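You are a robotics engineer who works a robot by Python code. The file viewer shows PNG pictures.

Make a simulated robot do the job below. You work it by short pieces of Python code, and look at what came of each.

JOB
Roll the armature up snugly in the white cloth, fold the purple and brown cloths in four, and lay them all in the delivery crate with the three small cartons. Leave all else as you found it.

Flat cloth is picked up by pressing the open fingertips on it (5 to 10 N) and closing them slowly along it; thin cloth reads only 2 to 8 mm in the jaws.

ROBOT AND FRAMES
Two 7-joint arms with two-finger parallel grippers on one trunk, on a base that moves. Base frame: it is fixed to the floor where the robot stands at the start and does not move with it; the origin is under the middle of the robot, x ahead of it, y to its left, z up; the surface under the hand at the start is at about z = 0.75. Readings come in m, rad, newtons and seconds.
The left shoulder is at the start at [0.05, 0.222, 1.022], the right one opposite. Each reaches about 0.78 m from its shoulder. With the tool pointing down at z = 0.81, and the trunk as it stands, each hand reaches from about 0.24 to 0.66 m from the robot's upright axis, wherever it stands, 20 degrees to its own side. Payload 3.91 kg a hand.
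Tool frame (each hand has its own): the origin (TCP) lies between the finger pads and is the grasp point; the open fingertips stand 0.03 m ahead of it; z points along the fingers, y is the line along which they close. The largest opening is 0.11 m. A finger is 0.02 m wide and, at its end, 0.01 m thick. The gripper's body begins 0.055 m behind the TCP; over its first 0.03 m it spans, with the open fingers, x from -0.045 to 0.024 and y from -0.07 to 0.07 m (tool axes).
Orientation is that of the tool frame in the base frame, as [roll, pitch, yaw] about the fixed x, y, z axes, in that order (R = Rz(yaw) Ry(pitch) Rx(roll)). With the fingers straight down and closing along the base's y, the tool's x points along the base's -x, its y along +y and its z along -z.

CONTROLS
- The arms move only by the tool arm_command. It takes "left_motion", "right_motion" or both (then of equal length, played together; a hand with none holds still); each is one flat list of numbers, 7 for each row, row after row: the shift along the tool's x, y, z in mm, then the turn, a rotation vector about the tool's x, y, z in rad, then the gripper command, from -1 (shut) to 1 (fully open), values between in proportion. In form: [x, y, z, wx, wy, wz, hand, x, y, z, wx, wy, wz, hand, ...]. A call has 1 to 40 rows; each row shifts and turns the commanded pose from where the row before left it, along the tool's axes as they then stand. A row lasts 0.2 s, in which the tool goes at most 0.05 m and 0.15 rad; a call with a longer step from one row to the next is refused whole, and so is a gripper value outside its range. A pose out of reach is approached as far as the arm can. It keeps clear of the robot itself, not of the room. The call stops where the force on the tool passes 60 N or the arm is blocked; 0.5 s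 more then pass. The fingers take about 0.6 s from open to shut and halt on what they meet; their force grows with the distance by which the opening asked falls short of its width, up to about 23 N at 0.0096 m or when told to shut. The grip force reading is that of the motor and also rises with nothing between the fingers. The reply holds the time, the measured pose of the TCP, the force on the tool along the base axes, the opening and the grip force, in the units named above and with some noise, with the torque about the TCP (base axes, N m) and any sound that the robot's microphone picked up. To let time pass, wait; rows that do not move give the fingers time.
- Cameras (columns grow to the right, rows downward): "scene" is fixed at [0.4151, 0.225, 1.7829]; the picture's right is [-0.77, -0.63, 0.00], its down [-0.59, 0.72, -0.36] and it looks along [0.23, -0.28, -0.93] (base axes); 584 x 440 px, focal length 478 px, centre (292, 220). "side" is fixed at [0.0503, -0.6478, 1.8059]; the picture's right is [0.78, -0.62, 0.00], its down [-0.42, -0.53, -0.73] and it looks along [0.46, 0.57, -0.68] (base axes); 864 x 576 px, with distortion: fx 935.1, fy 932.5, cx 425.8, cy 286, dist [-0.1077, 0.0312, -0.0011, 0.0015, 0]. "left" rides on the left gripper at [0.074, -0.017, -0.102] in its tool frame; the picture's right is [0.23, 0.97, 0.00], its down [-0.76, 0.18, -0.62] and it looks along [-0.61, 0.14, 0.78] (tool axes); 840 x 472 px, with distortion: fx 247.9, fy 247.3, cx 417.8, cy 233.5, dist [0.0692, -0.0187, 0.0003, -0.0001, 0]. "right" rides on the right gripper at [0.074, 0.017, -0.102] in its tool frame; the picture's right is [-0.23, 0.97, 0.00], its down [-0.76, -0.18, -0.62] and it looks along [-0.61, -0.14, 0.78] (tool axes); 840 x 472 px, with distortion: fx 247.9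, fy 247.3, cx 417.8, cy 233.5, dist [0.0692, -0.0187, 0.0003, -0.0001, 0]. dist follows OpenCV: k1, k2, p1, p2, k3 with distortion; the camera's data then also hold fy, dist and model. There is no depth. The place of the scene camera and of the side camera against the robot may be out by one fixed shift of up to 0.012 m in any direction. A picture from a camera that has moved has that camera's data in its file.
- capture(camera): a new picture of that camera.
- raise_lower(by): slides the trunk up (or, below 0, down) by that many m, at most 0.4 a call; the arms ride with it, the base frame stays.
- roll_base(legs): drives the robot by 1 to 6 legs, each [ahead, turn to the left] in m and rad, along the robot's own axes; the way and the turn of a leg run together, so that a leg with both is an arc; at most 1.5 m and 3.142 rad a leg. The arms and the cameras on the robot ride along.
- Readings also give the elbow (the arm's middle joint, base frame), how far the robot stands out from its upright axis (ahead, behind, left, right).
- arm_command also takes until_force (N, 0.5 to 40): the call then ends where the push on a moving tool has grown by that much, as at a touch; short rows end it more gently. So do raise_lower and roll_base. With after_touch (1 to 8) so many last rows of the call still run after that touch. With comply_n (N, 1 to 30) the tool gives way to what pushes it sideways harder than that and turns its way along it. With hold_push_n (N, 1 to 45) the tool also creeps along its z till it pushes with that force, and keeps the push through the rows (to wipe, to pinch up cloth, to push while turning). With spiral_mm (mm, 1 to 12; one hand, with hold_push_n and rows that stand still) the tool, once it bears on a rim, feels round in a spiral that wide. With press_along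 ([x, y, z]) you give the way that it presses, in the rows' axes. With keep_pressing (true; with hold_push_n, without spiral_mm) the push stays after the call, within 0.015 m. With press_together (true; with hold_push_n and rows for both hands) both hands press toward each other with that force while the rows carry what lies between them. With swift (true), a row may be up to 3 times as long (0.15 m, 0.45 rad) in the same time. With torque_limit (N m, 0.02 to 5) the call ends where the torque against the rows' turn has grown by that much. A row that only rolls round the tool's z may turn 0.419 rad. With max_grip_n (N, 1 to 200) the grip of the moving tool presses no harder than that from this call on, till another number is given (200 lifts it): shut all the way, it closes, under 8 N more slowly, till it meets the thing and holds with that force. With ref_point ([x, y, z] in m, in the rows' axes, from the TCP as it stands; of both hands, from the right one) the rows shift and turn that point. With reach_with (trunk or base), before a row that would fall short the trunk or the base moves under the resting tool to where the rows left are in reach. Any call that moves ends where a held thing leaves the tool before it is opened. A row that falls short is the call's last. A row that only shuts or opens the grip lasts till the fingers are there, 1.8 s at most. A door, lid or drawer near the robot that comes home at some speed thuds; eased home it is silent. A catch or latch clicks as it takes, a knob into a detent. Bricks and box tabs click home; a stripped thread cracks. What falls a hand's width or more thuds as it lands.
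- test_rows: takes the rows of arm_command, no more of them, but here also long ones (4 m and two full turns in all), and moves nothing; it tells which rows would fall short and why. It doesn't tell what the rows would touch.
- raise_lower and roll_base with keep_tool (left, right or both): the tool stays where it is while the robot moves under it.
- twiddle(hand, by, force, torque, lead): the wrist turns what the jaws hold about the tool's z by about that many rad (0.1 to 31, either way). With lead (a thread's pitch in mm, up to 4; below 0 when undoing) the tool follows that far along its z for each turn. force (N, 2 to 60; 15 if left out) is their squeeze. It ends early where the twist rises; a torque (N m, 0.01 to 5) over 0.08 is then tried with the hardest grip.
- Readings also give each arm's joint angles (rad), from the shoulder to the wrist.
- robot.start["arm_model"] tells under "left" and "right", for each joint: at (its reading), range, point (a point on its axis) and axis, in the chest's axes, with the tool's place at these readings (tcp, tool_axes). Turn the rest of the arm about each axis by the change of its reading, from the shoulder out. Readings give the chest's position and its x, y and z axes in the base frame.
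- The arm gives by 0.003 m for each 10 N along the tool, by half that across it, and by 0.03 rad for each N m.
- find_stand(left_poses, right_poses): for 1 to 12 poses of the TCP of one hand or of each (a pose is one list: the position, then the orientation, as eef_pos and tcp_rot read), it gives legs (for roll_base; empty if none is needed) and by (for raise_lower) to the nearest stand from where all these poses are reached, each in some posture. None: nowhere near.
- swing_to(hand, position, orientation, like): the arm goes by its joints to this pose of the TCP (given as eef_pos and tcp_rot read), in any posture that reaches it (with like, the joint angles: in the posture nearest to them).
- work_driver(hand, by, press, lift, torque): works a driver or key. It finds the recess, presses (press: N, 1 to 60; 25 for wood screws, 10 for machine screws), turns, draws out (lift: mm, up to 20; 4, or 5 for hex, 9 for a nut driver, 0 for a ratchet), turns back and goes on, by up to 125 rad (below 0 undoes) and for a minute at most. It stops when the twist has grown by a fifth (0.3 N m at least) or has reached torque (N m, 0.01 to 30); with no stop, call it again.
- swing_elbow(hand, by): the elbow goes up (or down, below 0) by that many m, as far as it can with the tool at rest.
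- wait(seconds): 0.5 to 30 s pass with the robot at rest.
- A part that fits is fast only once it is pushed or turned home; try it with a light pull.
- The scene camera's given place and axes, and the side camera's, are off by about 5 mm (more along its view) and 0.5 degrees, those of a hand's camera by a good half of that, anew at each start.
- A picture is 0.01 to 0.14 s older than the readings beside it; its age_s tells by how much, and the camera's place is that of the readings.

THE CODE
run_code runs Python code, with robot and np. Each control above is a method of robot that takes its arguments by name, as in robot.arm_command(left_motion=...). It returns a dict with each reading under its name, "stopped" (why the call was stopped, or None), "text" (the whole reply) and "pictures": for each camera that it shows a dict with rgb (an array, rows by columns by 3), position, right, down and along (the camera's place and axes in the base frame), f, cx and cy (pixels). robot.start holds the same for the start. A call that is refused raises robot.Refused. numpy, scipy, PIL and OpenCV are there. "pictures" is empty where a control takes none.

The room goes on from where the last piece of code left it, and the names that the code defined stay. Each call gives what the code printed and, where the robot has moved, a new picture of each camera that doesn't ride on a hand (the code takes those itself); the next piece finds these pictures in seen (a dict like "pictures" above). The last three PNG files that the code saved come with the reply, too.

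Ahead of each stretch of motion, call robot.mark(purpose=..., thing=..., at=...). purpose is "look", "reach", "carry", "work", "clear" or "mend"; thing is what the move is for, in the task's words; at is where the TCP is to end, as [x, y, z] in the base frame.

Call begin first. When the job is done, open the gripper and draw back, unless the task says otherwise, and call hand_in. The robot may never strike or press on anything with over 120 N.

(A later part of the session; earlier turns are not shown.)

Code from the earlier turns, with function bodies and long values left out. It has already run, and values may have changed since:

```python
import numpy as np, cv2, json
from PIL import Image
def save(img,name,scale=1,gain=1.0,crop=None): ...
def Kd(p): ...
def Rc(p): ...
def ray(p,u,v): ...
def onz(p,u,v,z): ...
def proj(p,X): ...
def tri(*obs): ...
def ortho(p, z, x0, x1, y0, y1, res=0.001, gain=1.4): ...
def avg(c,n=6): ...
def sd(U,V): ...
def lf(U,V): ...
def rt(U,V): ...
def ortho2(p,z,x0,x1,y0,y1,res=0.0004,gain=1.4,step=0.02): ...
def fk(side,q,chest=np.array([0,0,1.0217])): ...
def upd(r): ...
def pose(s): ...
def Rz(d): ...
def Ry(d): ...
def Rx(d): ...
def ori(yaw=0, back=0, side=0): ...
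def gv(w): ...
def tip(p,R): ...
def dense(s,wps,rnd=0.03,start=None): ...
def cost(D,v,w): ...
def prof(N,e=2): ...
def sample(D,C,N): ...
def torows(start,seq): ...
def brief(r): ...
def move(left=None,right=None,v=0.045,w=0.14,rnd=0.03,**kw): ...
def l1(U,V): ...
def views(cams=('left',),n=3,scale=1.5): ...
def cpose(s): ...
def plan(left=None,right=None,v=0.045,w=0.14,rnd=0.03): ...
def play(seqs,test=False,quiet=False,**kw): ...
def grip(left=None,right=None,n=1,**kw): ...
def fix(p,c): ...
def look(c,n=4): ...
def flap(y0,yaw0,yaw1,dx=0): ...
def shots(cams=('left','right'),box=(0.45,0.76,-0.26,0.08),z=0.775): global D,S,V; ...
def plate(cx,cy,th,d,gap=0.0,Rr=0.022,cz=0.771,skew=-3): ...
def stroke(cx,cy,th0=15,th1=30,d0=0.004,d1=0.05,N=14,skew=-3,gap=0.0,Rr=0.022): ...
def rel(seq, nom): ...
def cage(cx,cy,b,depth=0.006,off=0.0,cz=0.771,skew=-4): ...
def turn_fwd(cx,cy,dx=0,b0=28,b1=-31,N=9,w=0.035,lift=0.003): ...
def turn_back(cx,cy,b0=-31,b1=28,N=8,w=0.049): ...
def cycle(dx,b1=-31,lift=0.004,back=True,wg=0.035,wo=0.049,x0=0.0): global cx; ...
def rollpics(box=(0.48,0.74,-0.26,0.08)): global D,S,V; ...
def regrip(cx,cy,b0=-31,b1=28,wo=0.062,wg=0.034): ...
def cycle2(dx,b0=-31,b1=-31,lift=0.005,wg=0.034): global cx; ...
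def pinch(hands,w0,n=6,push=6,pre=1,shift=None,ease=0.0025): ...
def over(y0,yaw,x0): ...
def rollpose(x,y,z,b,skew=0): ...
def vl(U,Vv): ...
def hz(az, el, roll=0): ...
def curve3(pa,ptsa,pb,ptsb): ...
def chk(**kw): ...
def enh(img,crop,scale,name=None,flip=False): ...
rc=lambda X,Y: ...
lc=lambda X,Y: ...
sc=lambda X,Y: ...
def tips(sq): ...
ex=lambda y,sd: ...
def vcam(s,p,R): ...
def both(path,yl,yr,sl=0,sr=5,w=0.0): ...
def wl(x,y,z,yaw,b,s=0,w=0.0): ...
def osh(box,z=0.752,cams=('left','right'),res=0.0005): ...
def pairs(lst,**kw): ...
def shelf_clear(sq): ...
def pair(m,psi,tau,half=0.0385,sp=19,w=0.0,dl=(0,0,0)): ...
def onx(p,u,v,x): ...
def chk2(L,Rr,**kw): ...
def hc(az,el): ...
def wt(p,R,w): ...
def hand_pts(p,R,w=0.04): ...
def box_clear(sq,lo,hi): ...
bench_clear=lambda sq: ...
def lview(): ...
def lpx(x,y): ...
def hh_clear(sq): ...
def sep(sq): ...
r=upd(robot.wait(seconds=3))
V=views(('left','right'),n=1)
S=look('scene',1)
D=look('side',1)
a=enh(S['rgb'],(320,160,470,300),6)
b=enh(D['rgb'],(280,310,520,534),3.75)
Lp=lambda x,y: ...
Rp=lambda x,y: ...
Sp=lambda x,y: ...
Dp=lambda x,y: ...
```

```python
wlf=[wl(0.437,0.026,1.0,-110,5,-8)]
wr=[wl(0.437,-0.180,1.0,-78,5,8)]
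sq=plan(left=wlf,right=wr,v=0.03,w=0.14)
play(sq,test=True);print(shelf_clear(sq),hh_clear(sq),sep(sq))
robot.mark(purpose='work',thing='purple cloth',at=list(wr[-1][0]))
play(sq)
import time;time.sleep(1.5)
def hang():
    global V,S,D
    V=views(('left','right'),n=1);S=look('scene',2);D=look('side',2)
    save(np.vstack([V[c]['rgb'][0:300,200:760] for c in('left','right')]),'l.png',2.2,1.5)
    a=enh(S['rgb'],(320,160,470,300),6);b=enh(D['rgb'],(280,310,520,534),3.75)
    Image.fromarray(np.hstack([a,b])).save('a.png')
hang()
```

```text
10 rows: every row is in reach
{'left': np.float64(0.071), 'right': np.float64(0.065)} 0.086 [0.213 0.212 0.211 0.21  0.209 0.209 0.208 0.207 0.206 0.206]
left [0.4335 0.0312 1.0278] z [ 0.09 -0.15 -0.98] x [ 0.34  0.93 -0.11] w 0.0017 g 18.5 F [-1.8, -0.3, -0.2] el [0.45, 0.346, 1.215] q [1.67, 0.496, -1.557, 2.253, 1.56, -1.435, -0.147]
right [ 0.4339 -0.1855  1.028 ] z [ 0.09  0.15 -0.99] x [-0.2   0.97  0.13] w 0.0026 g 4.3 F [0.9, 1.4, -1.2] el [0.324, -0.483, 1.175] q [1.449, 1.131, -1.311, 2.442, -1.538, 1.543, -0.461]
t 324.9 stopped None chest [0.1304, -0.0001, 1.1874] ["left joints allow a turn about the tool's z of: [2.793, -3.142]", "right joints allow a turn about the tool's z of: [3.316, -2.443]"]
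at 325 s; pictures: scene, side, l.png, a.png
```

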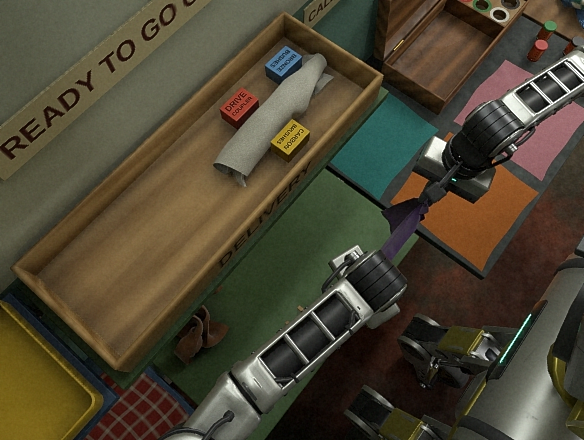

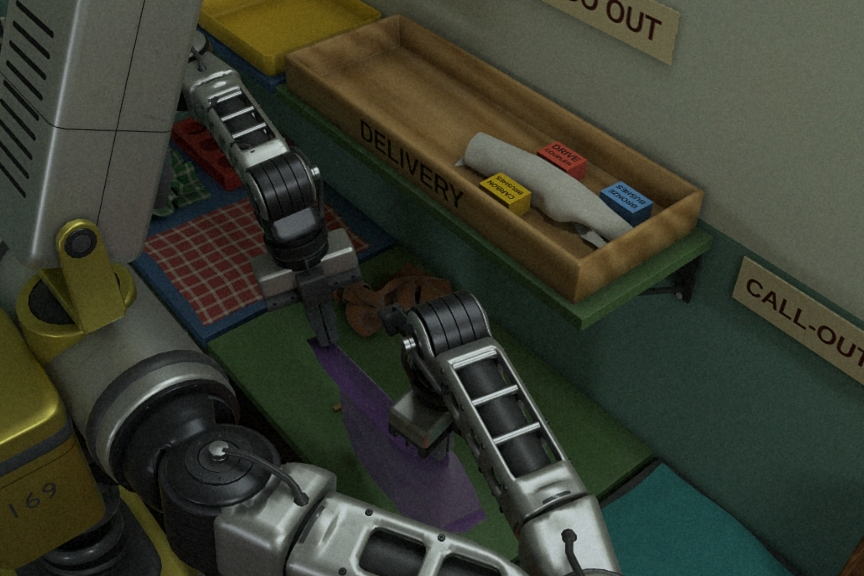

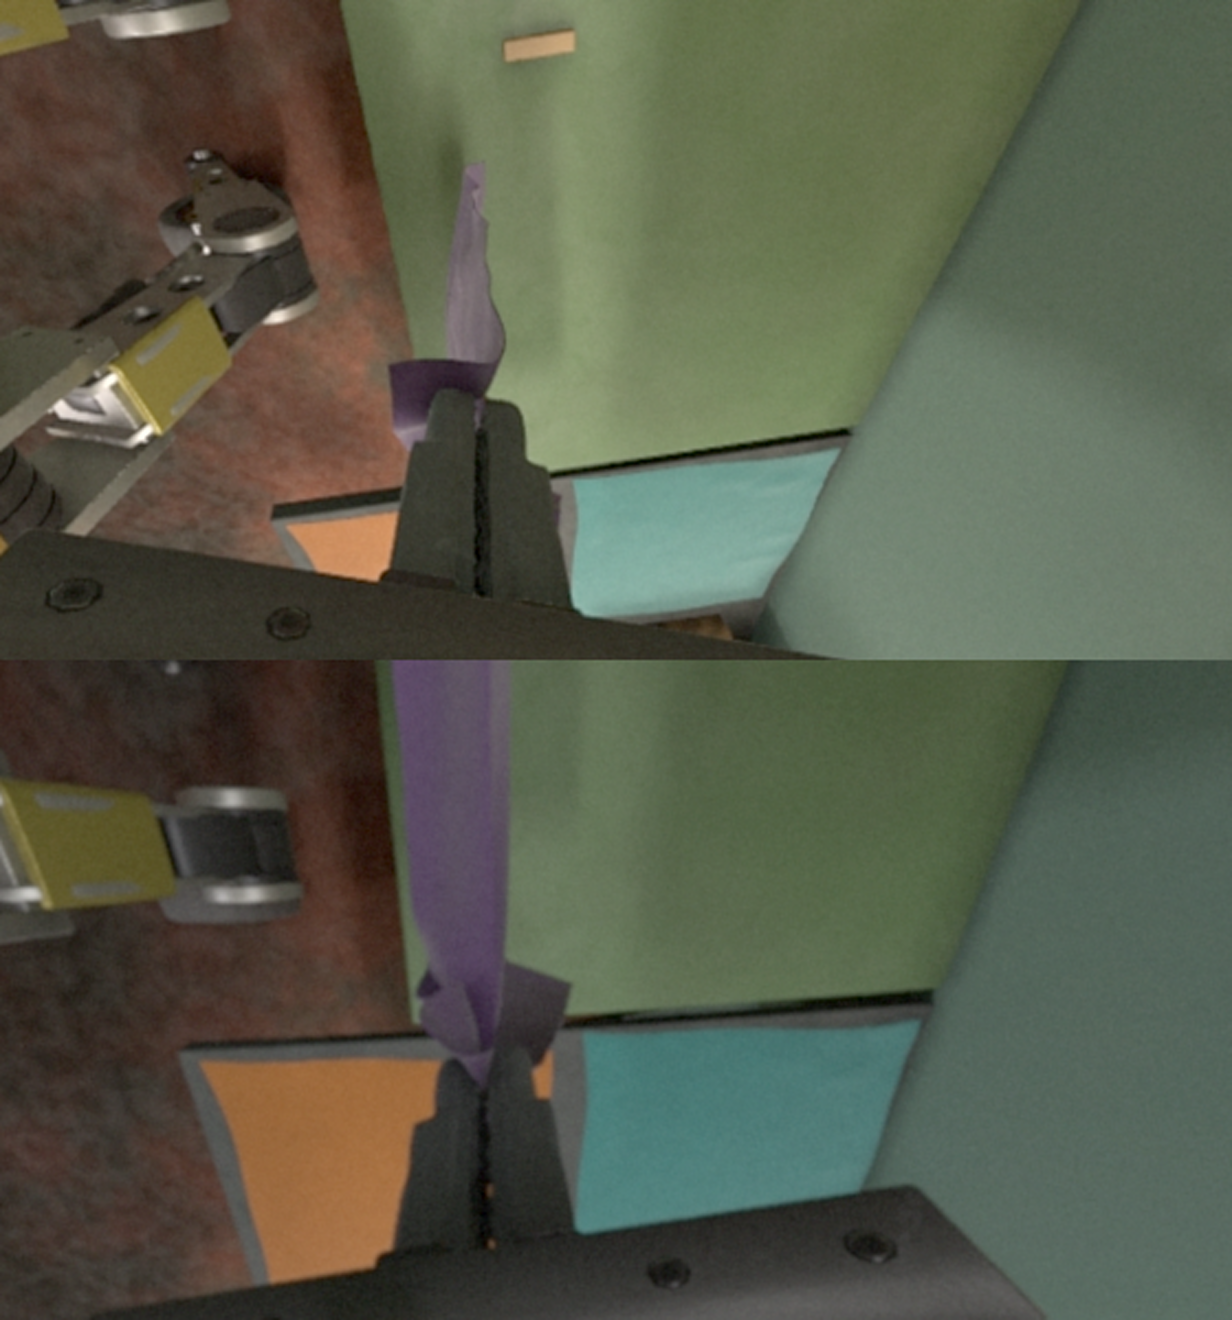

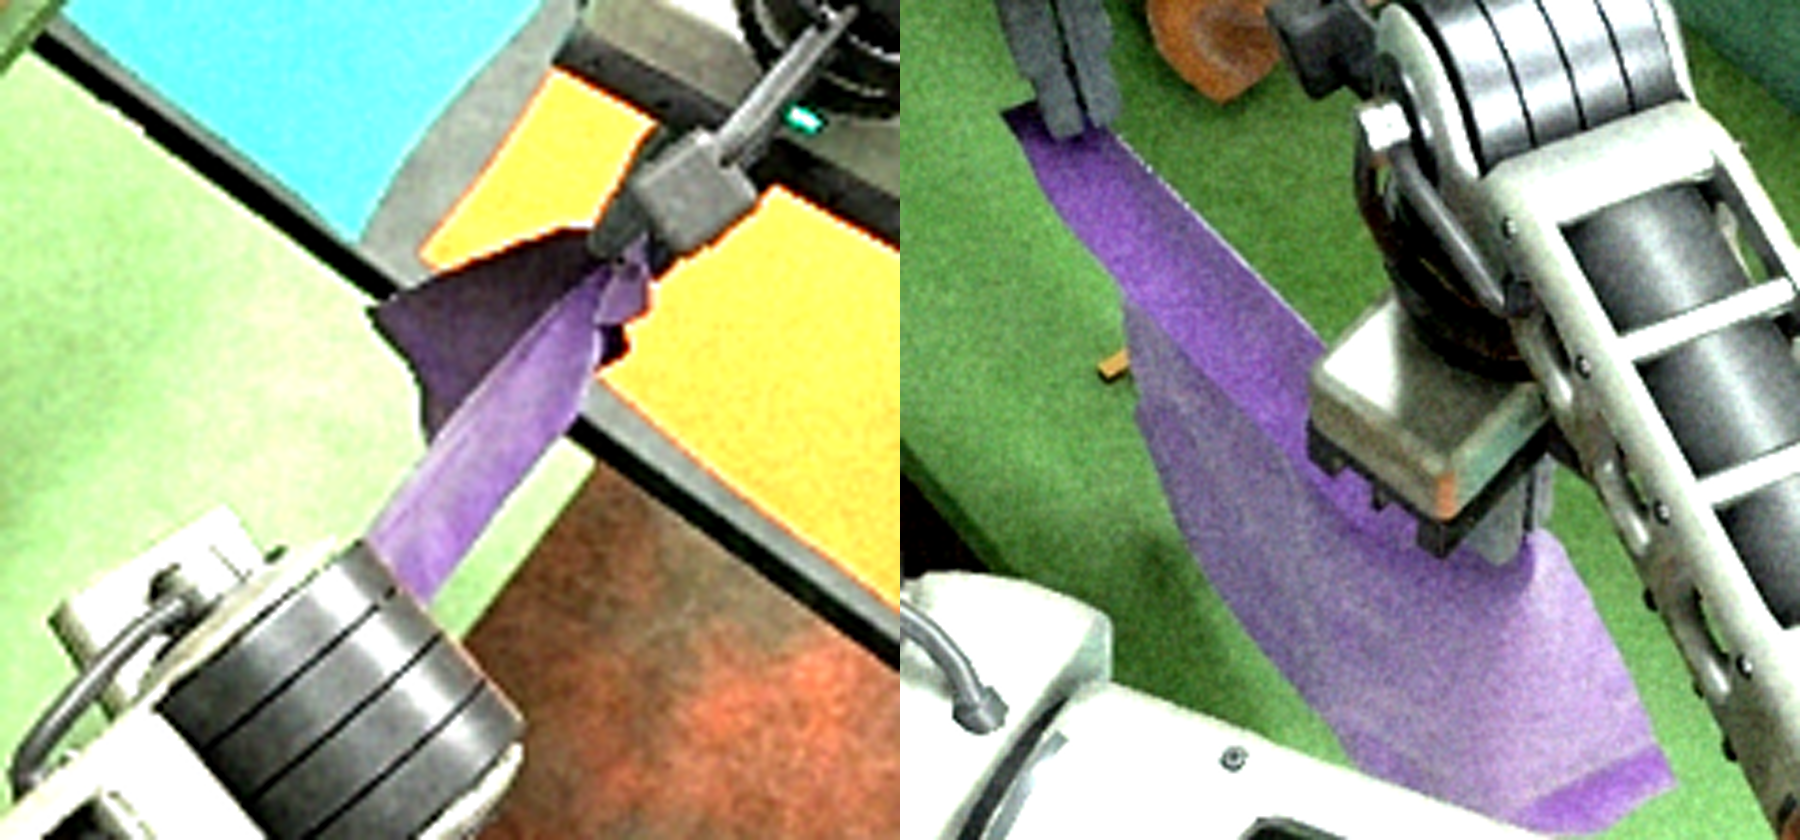

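```python
hang()
D=look('side',4)
enh(D['rgb'],(290,320,510,550),5,'o.png')
Lp=lambda x,y:(V['left'],200+x/2.2,y/2.2);Rp=lambda x,y:(V['right'],200+x/2.2,(y-660)/2.2)
print('A',tri(Lp(484,163),Dp(1135,408)))
print('C',tri(Rp(571,984),Dp(1673,785)),tri(Rp(571,984),Sp(368,312)),tri(Sp(368,312),Dp(1673,785)))
```

```text
A (array([0.4566, 0.0413, 0.818 ]), [0.0026, 0.0026])
C (array([ 0.506 , -0.1937,  0.8066]), [0.0004, 0.0004]) (array([ 0.4984, -0.1869,  0.8404]), [0.0001, 0.0001]) (array([ 0.5011, -0.1979,  0.8158]), [0.0002, 0.0002])
at 325 s; pictures: l.png, a.png, o.png
```

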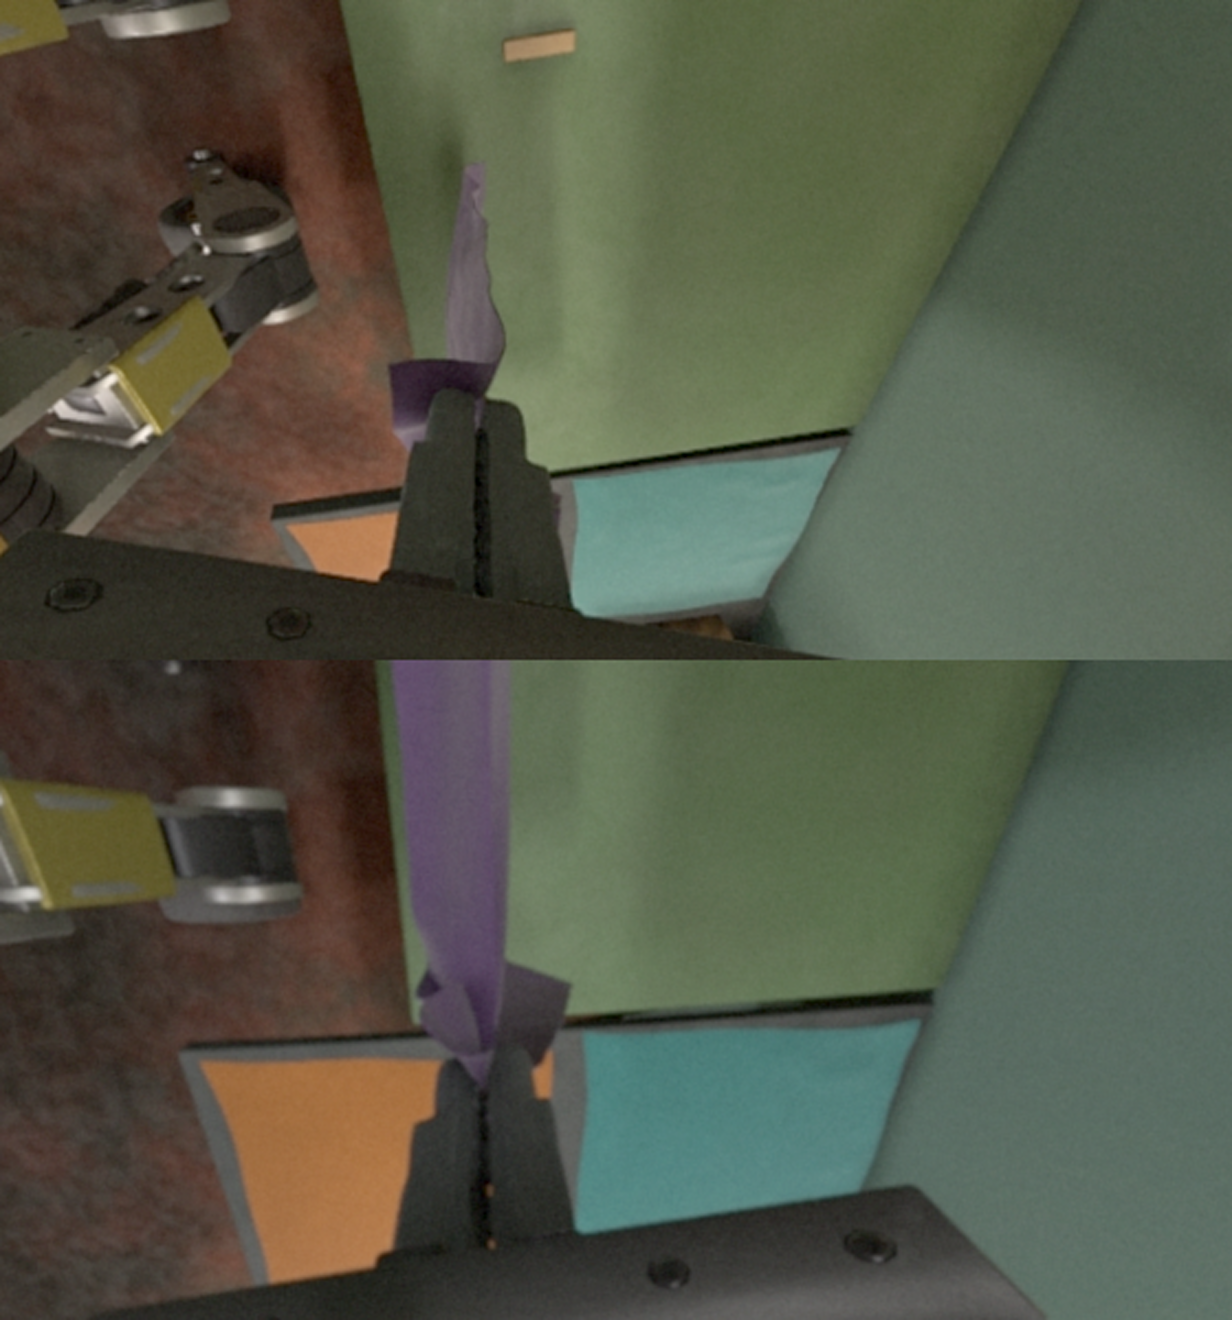

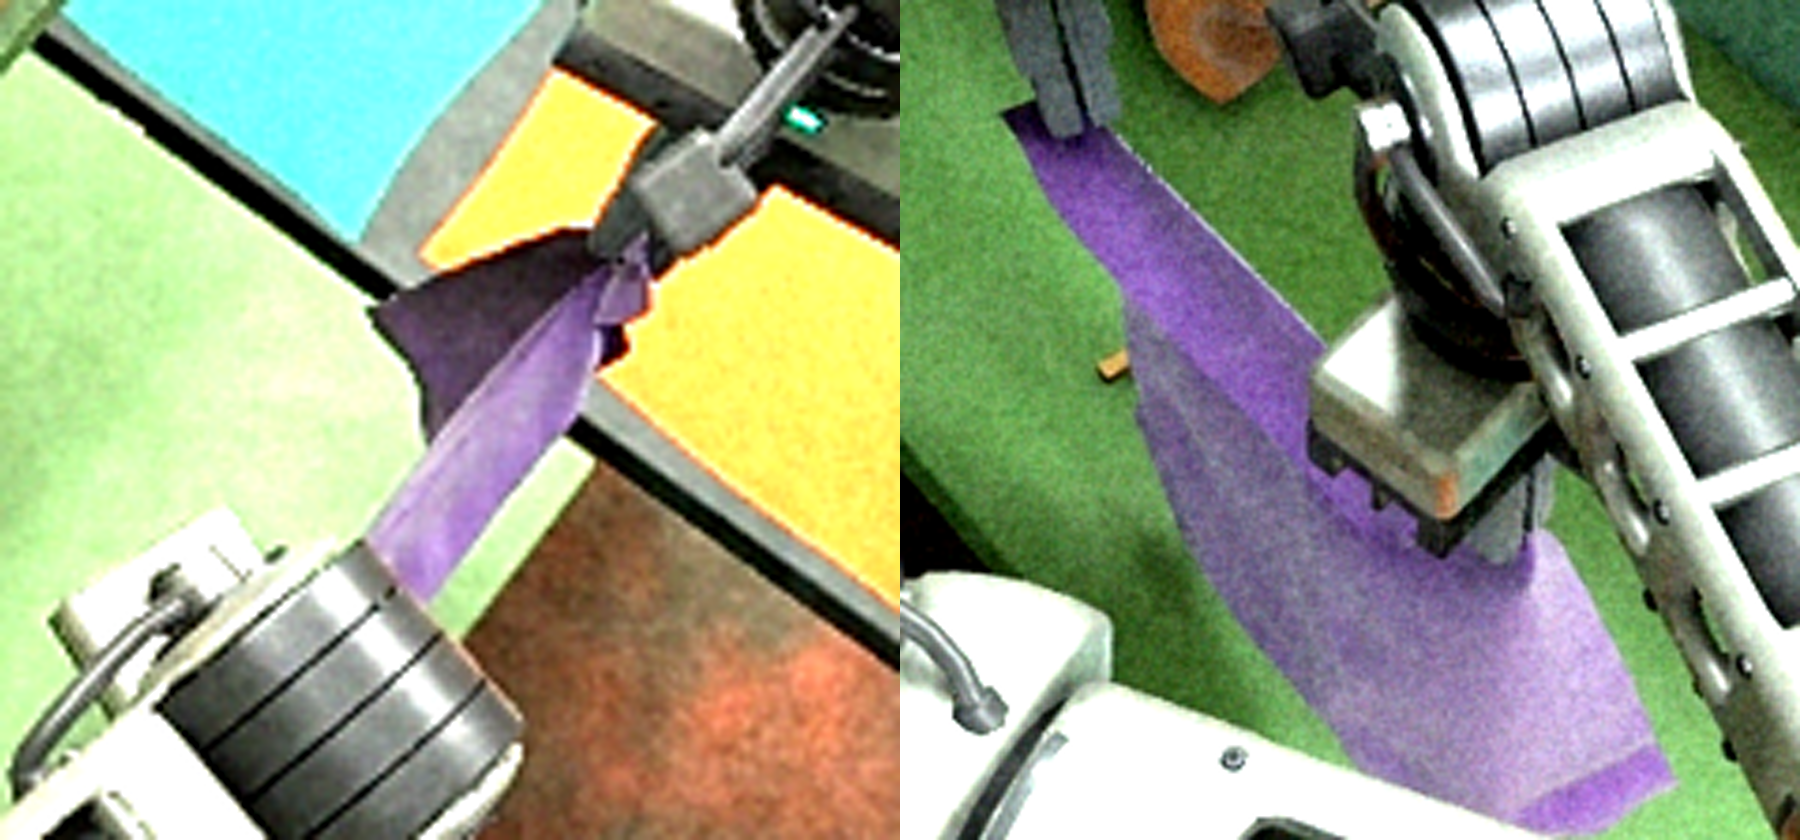

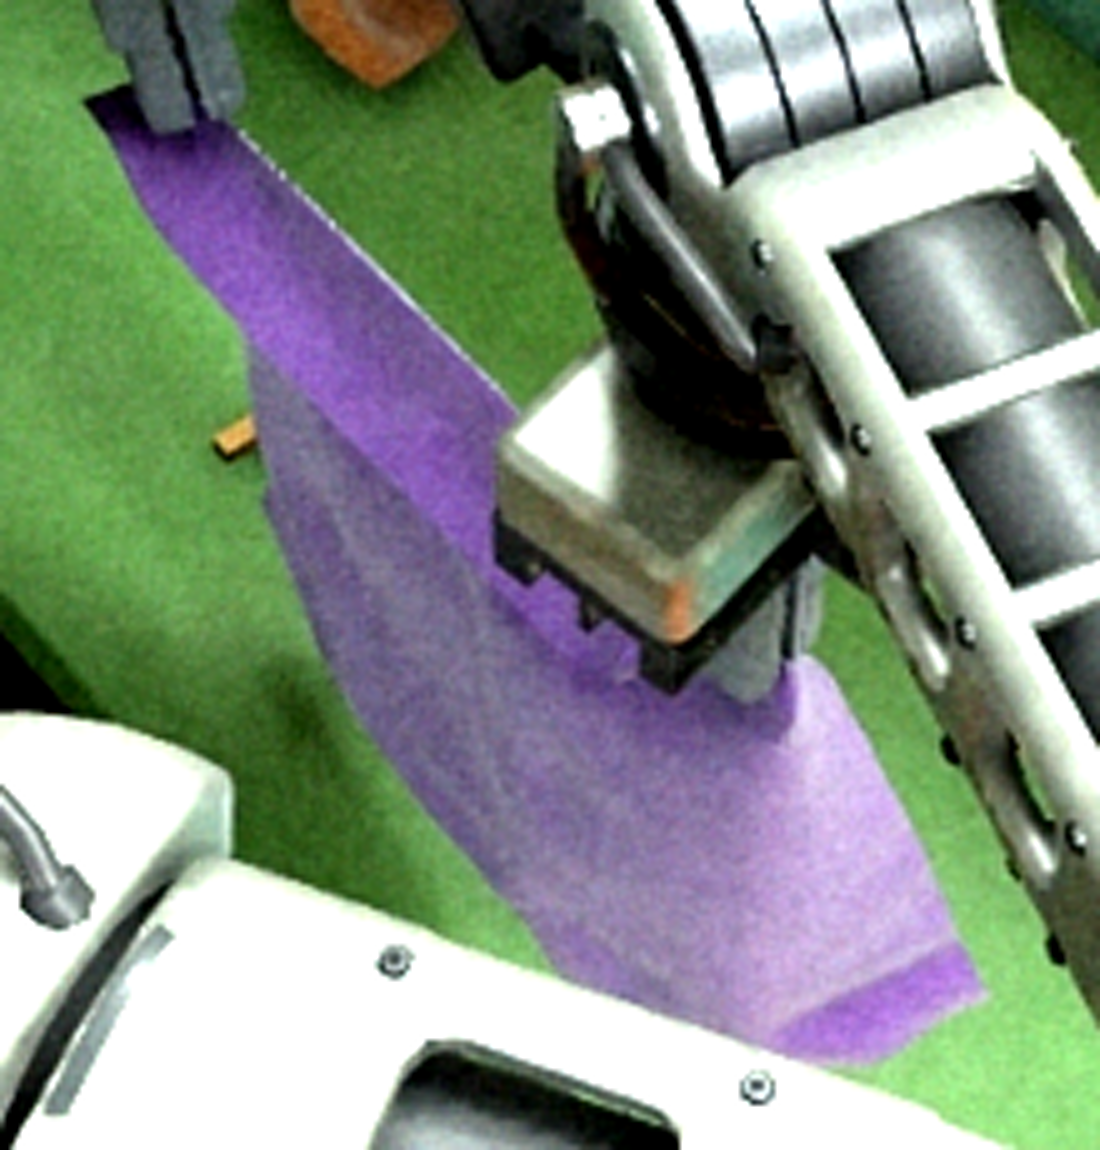

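```python
path=[(0.432,0.95,5),(0.475,0.912,8),(0.55,0.868,16),(0.612,0.835,24)]
wlf=[wl(x,0.028,z,-110,b,-8) for x,z,b in path]
wr=[wl(x,-0.179,z,-72,b,8) for x,z,b in path]
sq=plan(left=wlf,right=wr,v=0.02)
t=play(sq,test=True);print(shelf_clear(sq),hh_clear(sq))
if 'every row' in t['text']:
    robot.mark(purpose='work',thing='purple cloth',at=list(wlf[-1][0]))
    play(sq)
    osh((0.38,0.68,-0.25,0.11))
```

```text
15 rows: every row is in reach
{'left': np.float64(0.04), 'right': np.float64(0.04)} 0.087
left [0.5997 0.0323 0.861 ] z [ 0.41 -0.13 -0.9 ] x [0.32 0.95 0.  ] w 0.0017 g 18.3 F [-1.1, -2.3, -0.1] el [0.455, 0.321, 1.127] q [1.372, 0.403, -1.85, 1.73, 0.881, -1.079, -0.326]
right [ 0.5989 -0.1843  0.86  ] z [ 0.4   0.13 -0.91] x [-0.28  0.96  0.01] w 0.0026 g 4.3 F [-0.9, 0.8, -1.4] el [0.363, -0.441, 1.099] q [1.114, 0.888, -1.536, 1.888, -2.278, 1.047, -0.696]
t 328.5 stopped None chest [0.1304, -0.0, 1.188] ["left joints allow a turn about the tool's z of: [3.142, -4.363]", "right joints allow a turn about the tool's z of: [4.538, -2.793]"]
at 329 s; pictures: scene, side, l.png, a.png, o.png
```

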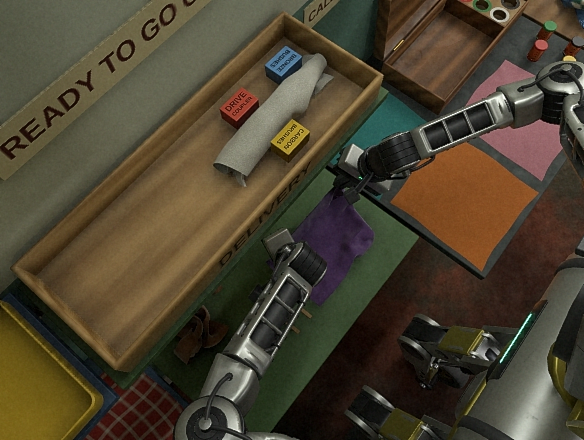

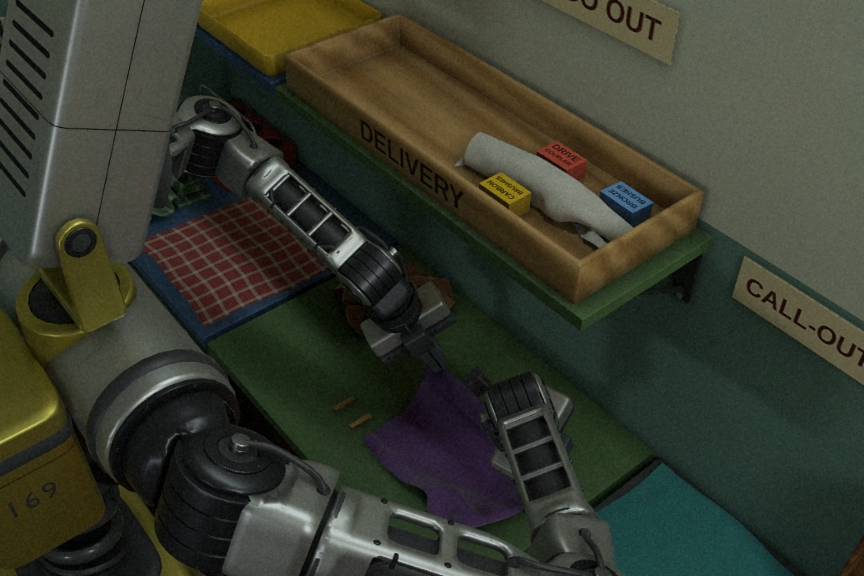

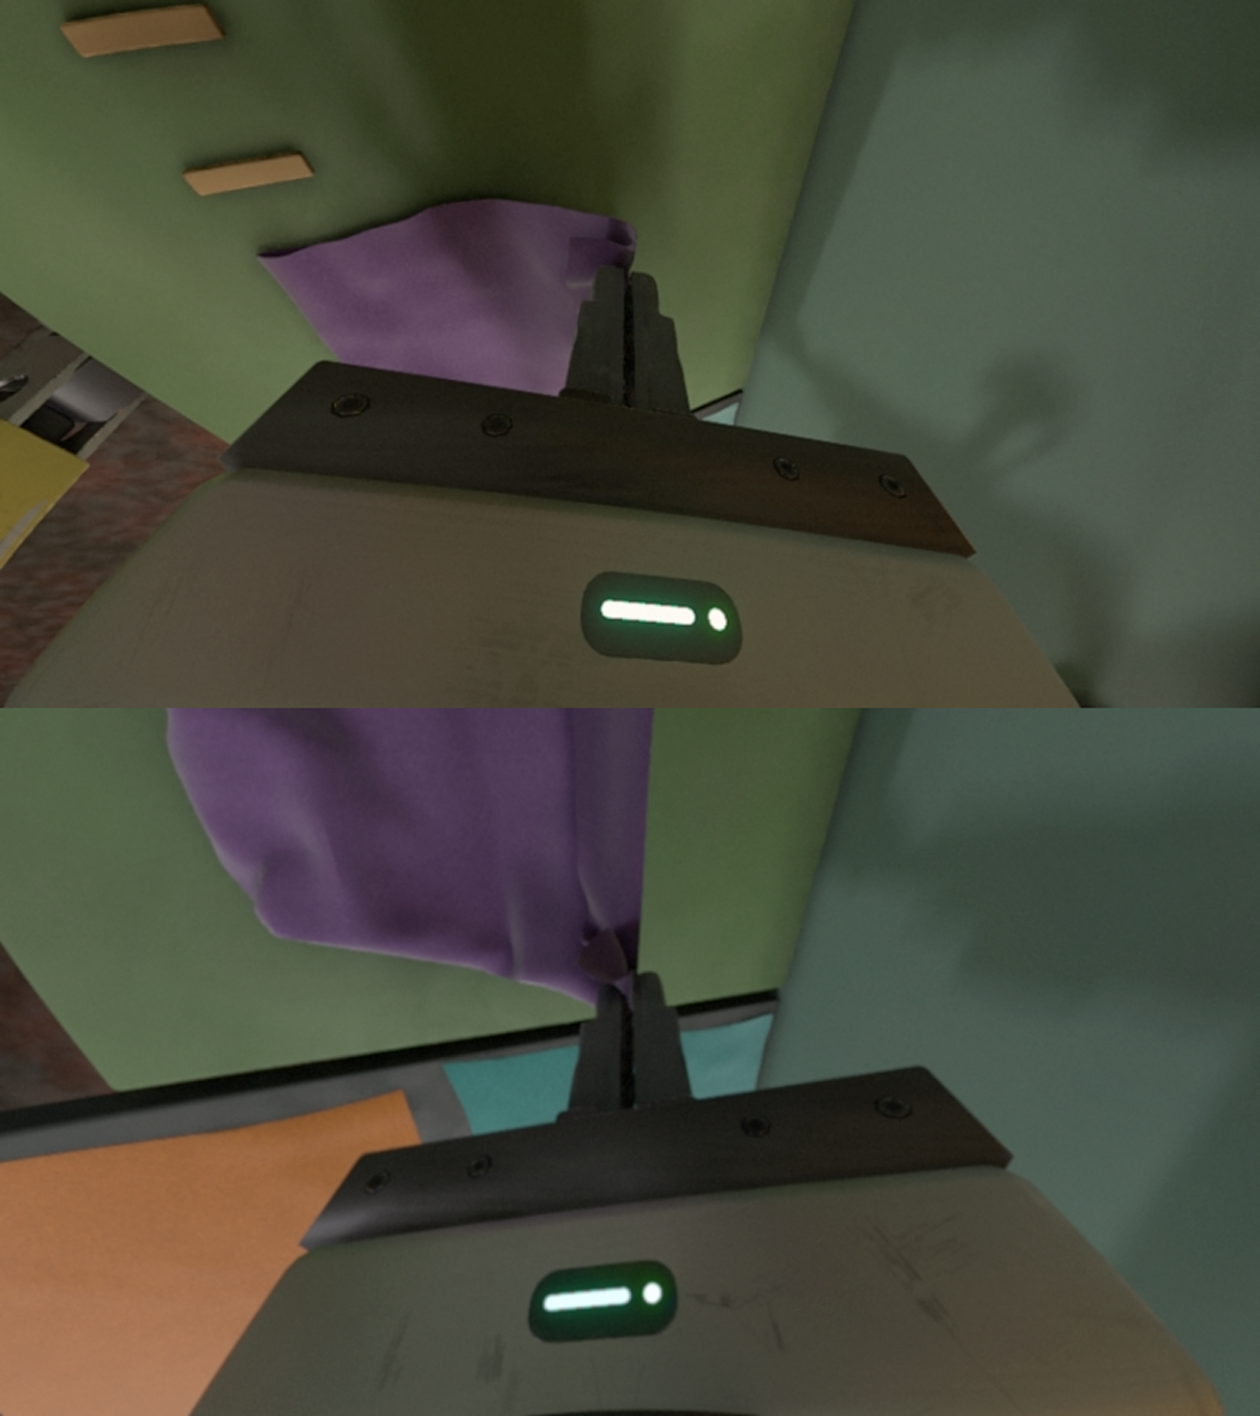

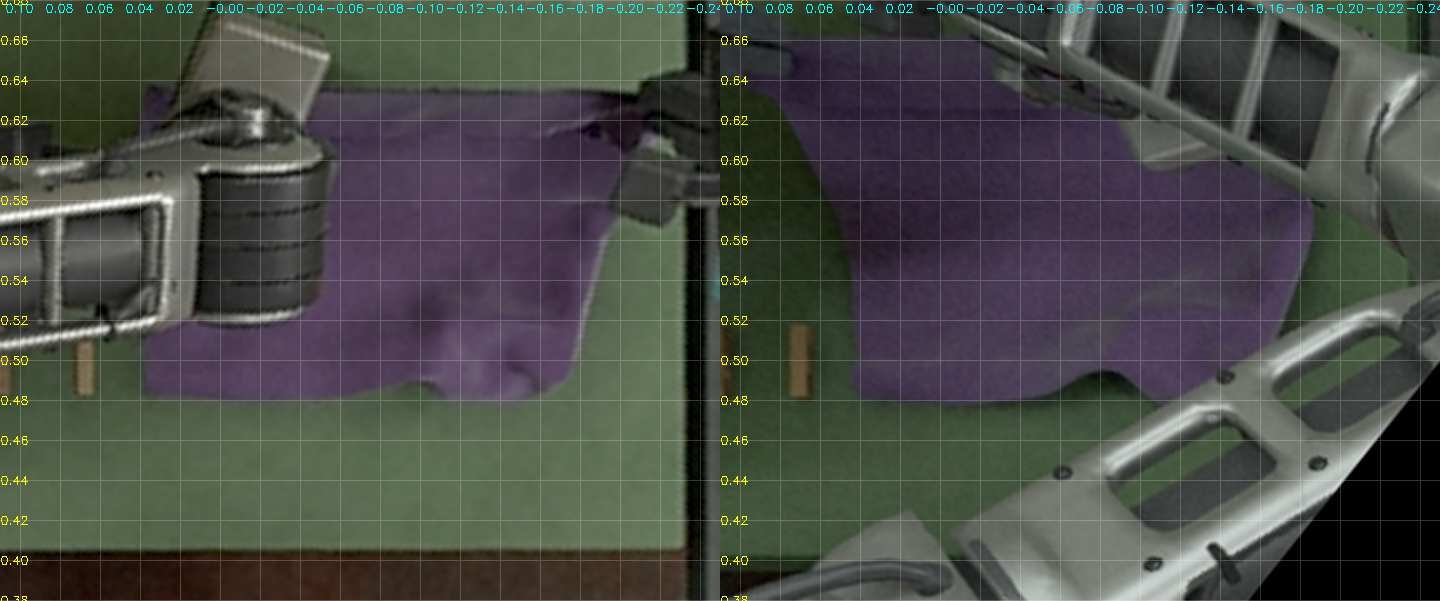

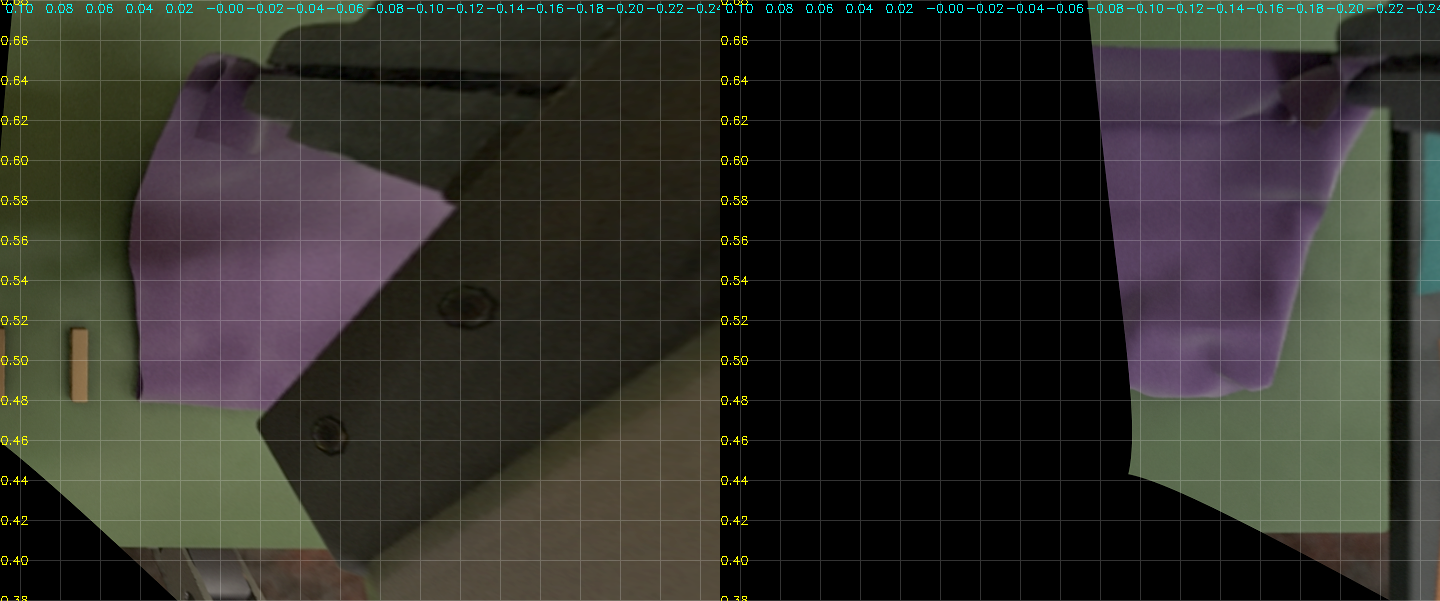

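```python
wlf=[wl(0.53,0.028,0.885,-110,14,-8),wl(0.46,0.028,0.945,-110,5,-8),wl(0.43,0.028,0.965,-110,0,-8)]
wr=[wl(0.53,-0.179,0.885,-85,14,0),wl(0.46,-0.179,0.945,-98,5,-8),wl(0.43,-0.180,0.965,-102,0,-12)]
sq=plan(left=wlf,right=wr,v=0.025)
t=play(sq,test=True);print(shelf_clear(sq),hh_clear(sq),sep(sq))
if 'every row' in t['text'] and hh_clear(sq)>0.015:
    robot.mark(purpose='mend',thing='purple cloth',at=list(wlf[-1][0]))
    play(sq);time.sleep(2);hang()
```

```text
11 rows: every row is in reach
{'left': np.float64(0.04), 'right': np.float64(0.04)} 0.036 [0.207 0.207 0.207 0.207 0.207 0.207 0.207 0.207 0.207 0.208 0.208]
left [0.43   0.0333 0.9937] z [ 0.   -0.14 -0.99] x [ 0.34  0.93 -0.13] w 0.0017 g 18.7 F [-0.6, 0.4, -0.7] el [0.451, 0.348, 1.194] q [1.599, 0.501, -1.62, 2.213, 1.55, -1.389, -0.202]
right [ 0.4292 -0.1752  0.9932] z [ 0.   -0.21 -0.98] x [ 0.21  0.96 -0.2 ] w 0.0026 g 3.6 F [-0.1, -0.3, -1.6] el [0.4, -0.423, 1.172] q [1.497, 0.806, -1.529, 2.347, -1.623, 1.805, 0.178]
t 331.3 stopped None chest [0.1304, -0.0, 1.1874] ["left joints allow a turn about the tool's z of: [2.793, -3.142]", "right joints allow a turn about the tool's z of: [2.793, -3.142]"]
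at 334 s; pictures: scene, side, l.png, a.png
```

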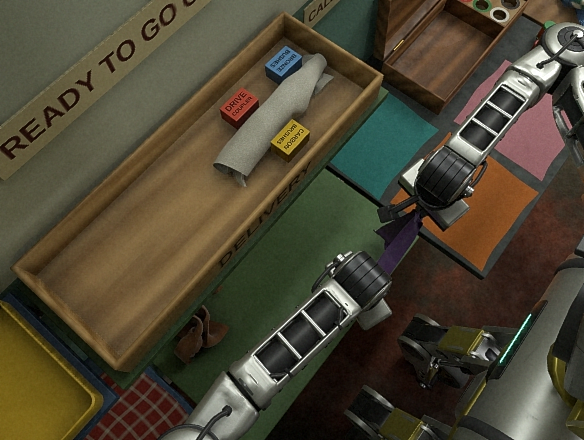

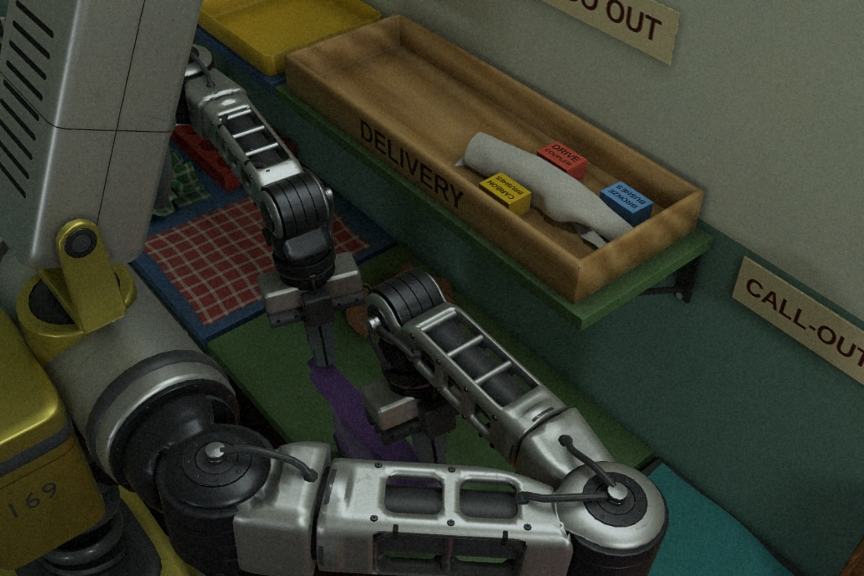

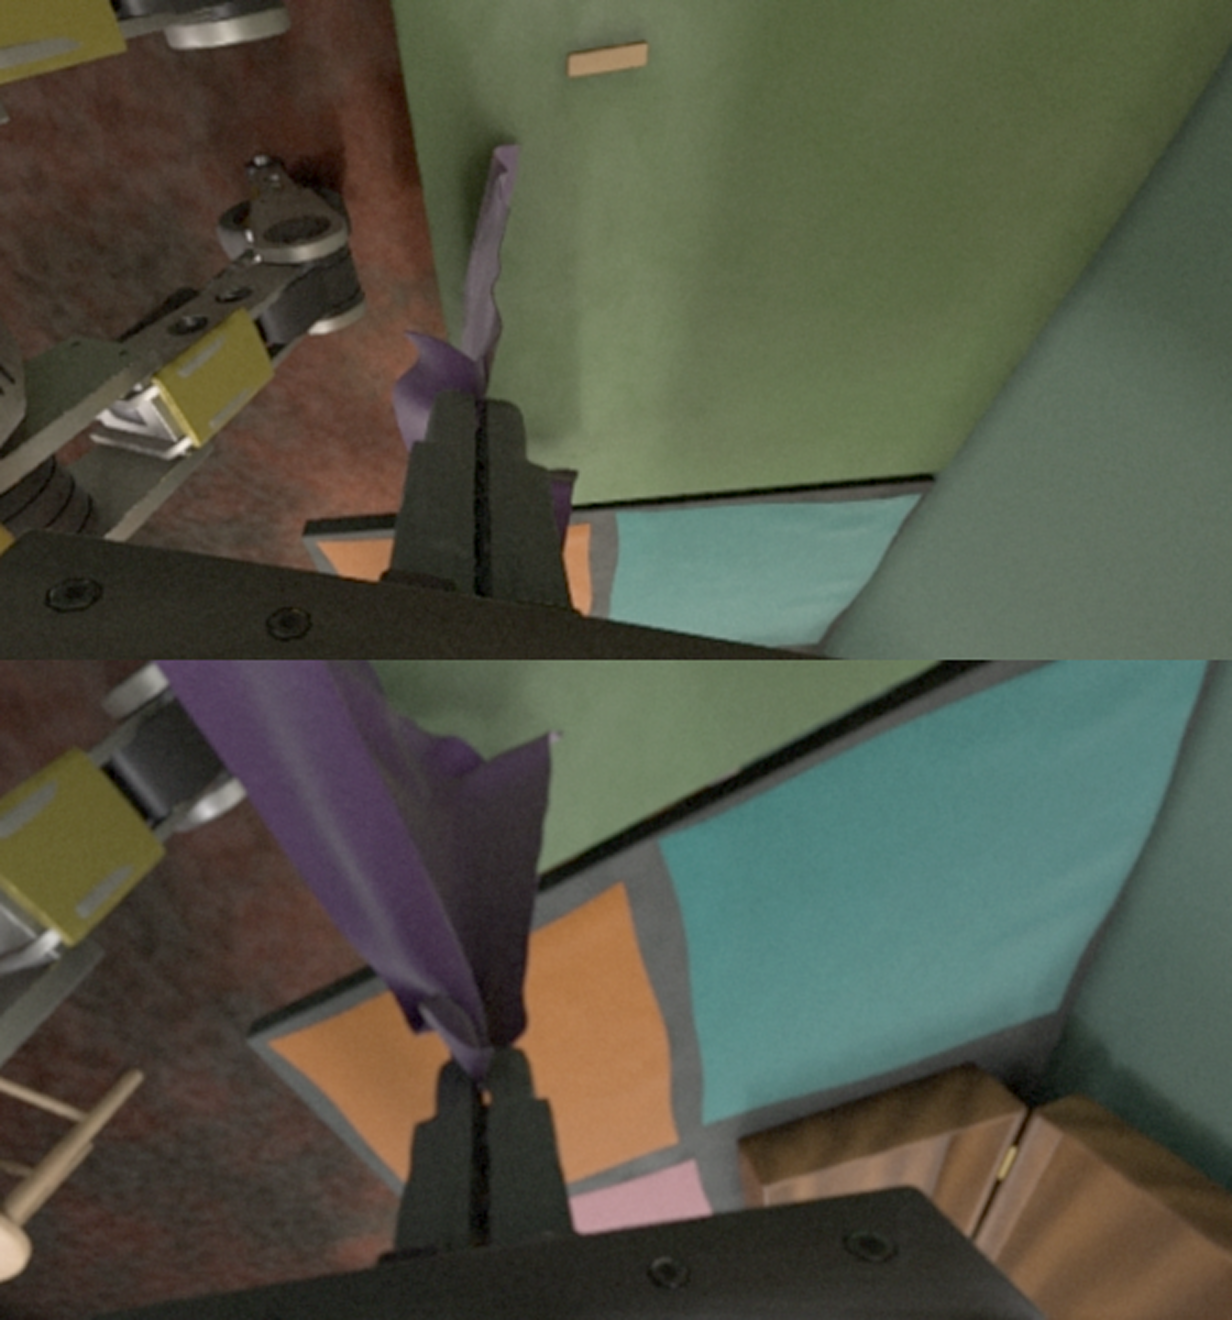

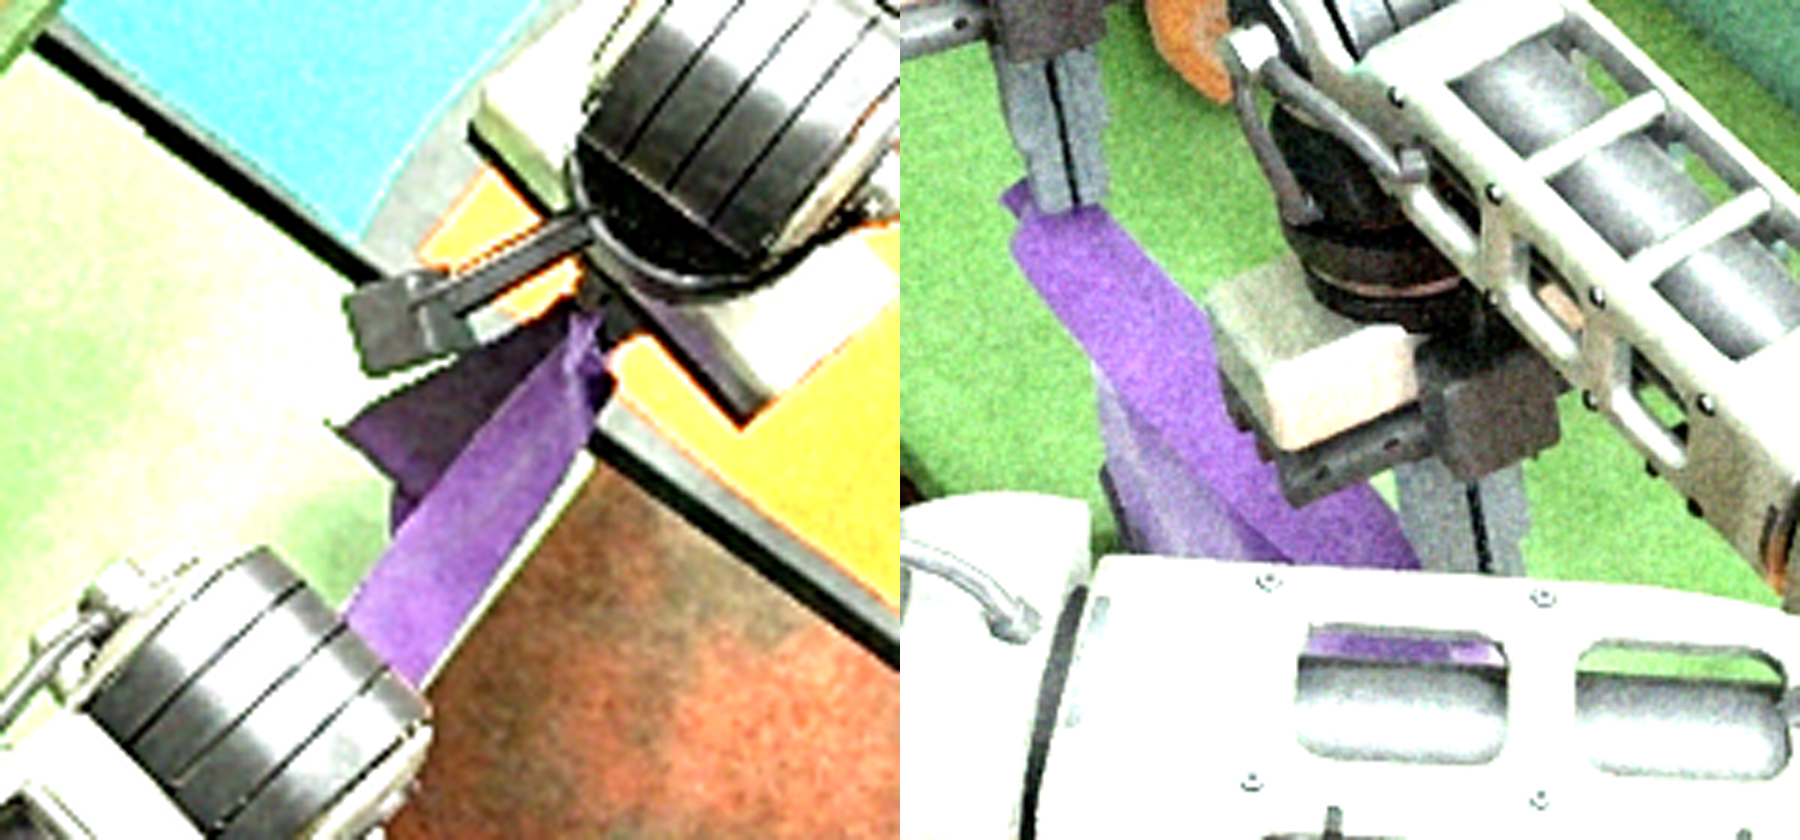

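```python
path=[(0.43,0.002,0.937,0),(0.445,0.035,0.922,0),(0.485,0.06,0.903,4),(0.55,0.062,0.872,16)]
wlf=[wl(x,0.028+dy,z,-110,b,-8) for x,dy,z,b in path]
wr=[wl(x,-0.183+dy,z-0.004,-98,b,-12) for x,dy,z,b in path]
sq=plan(left=wlf,right=wr,v=0.016,rnd=0.02)
t=play(sq,test=True);print(shelf_clear(sq),hh_clear(sq),sep(sq))
if 'every row' in t['text'] and hh_clear(sq)>0.015:
    robot.mark(purpose='work',thing='purple cloth',at=list(wlf[-1][0]))
    play(sq);osh((0.38,0.68,-0.22,0.14))
```

```text
14 rows: every row is in reach
{'left': np.float64(0.041), 'right': np.float64(0.044)} 0.037 [0.209 0.21  0.212 0.213 0.213 0.212 0.212 0.212 0.211 0.211 0.211 0.211
 0.211 0.211]
left [0.5412 0.0943 0.8988] z [ 0.28 -0.13 -0.95] x [ 0.33  0.94 -0.04] w 0.0017 g 18.0 F [-2.4, 0.1, -1.8] el [0.423, 0.392, 1.151] q [1.44, 0.668, -1.808, 2.033, 1.051, -1.166, -0.401]
right [ 0.5418 -0.1166  0.8944] z [ 0.27 -0.2  -0.94] x [ 0.14  0.98 -0.17] w 0.0023 g 3.9 F [-1.3, -0.4, -0.7] el [0.442, -0.356, 1.136] q [1.389, 0.532, -1.766, 1.957, -2.122, 1.546, 0.044]
t 336.8 stopped None chest [0.1304, -0.0, 1.1882] ["left joints allow a turn about the tool's z of: [2.967, -4.538]", "right joints allow a turn about the tool's z of: [3.491, -3.316]"]
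at 337 s; pictures: scene, side, l.png, a.png, o.png
```

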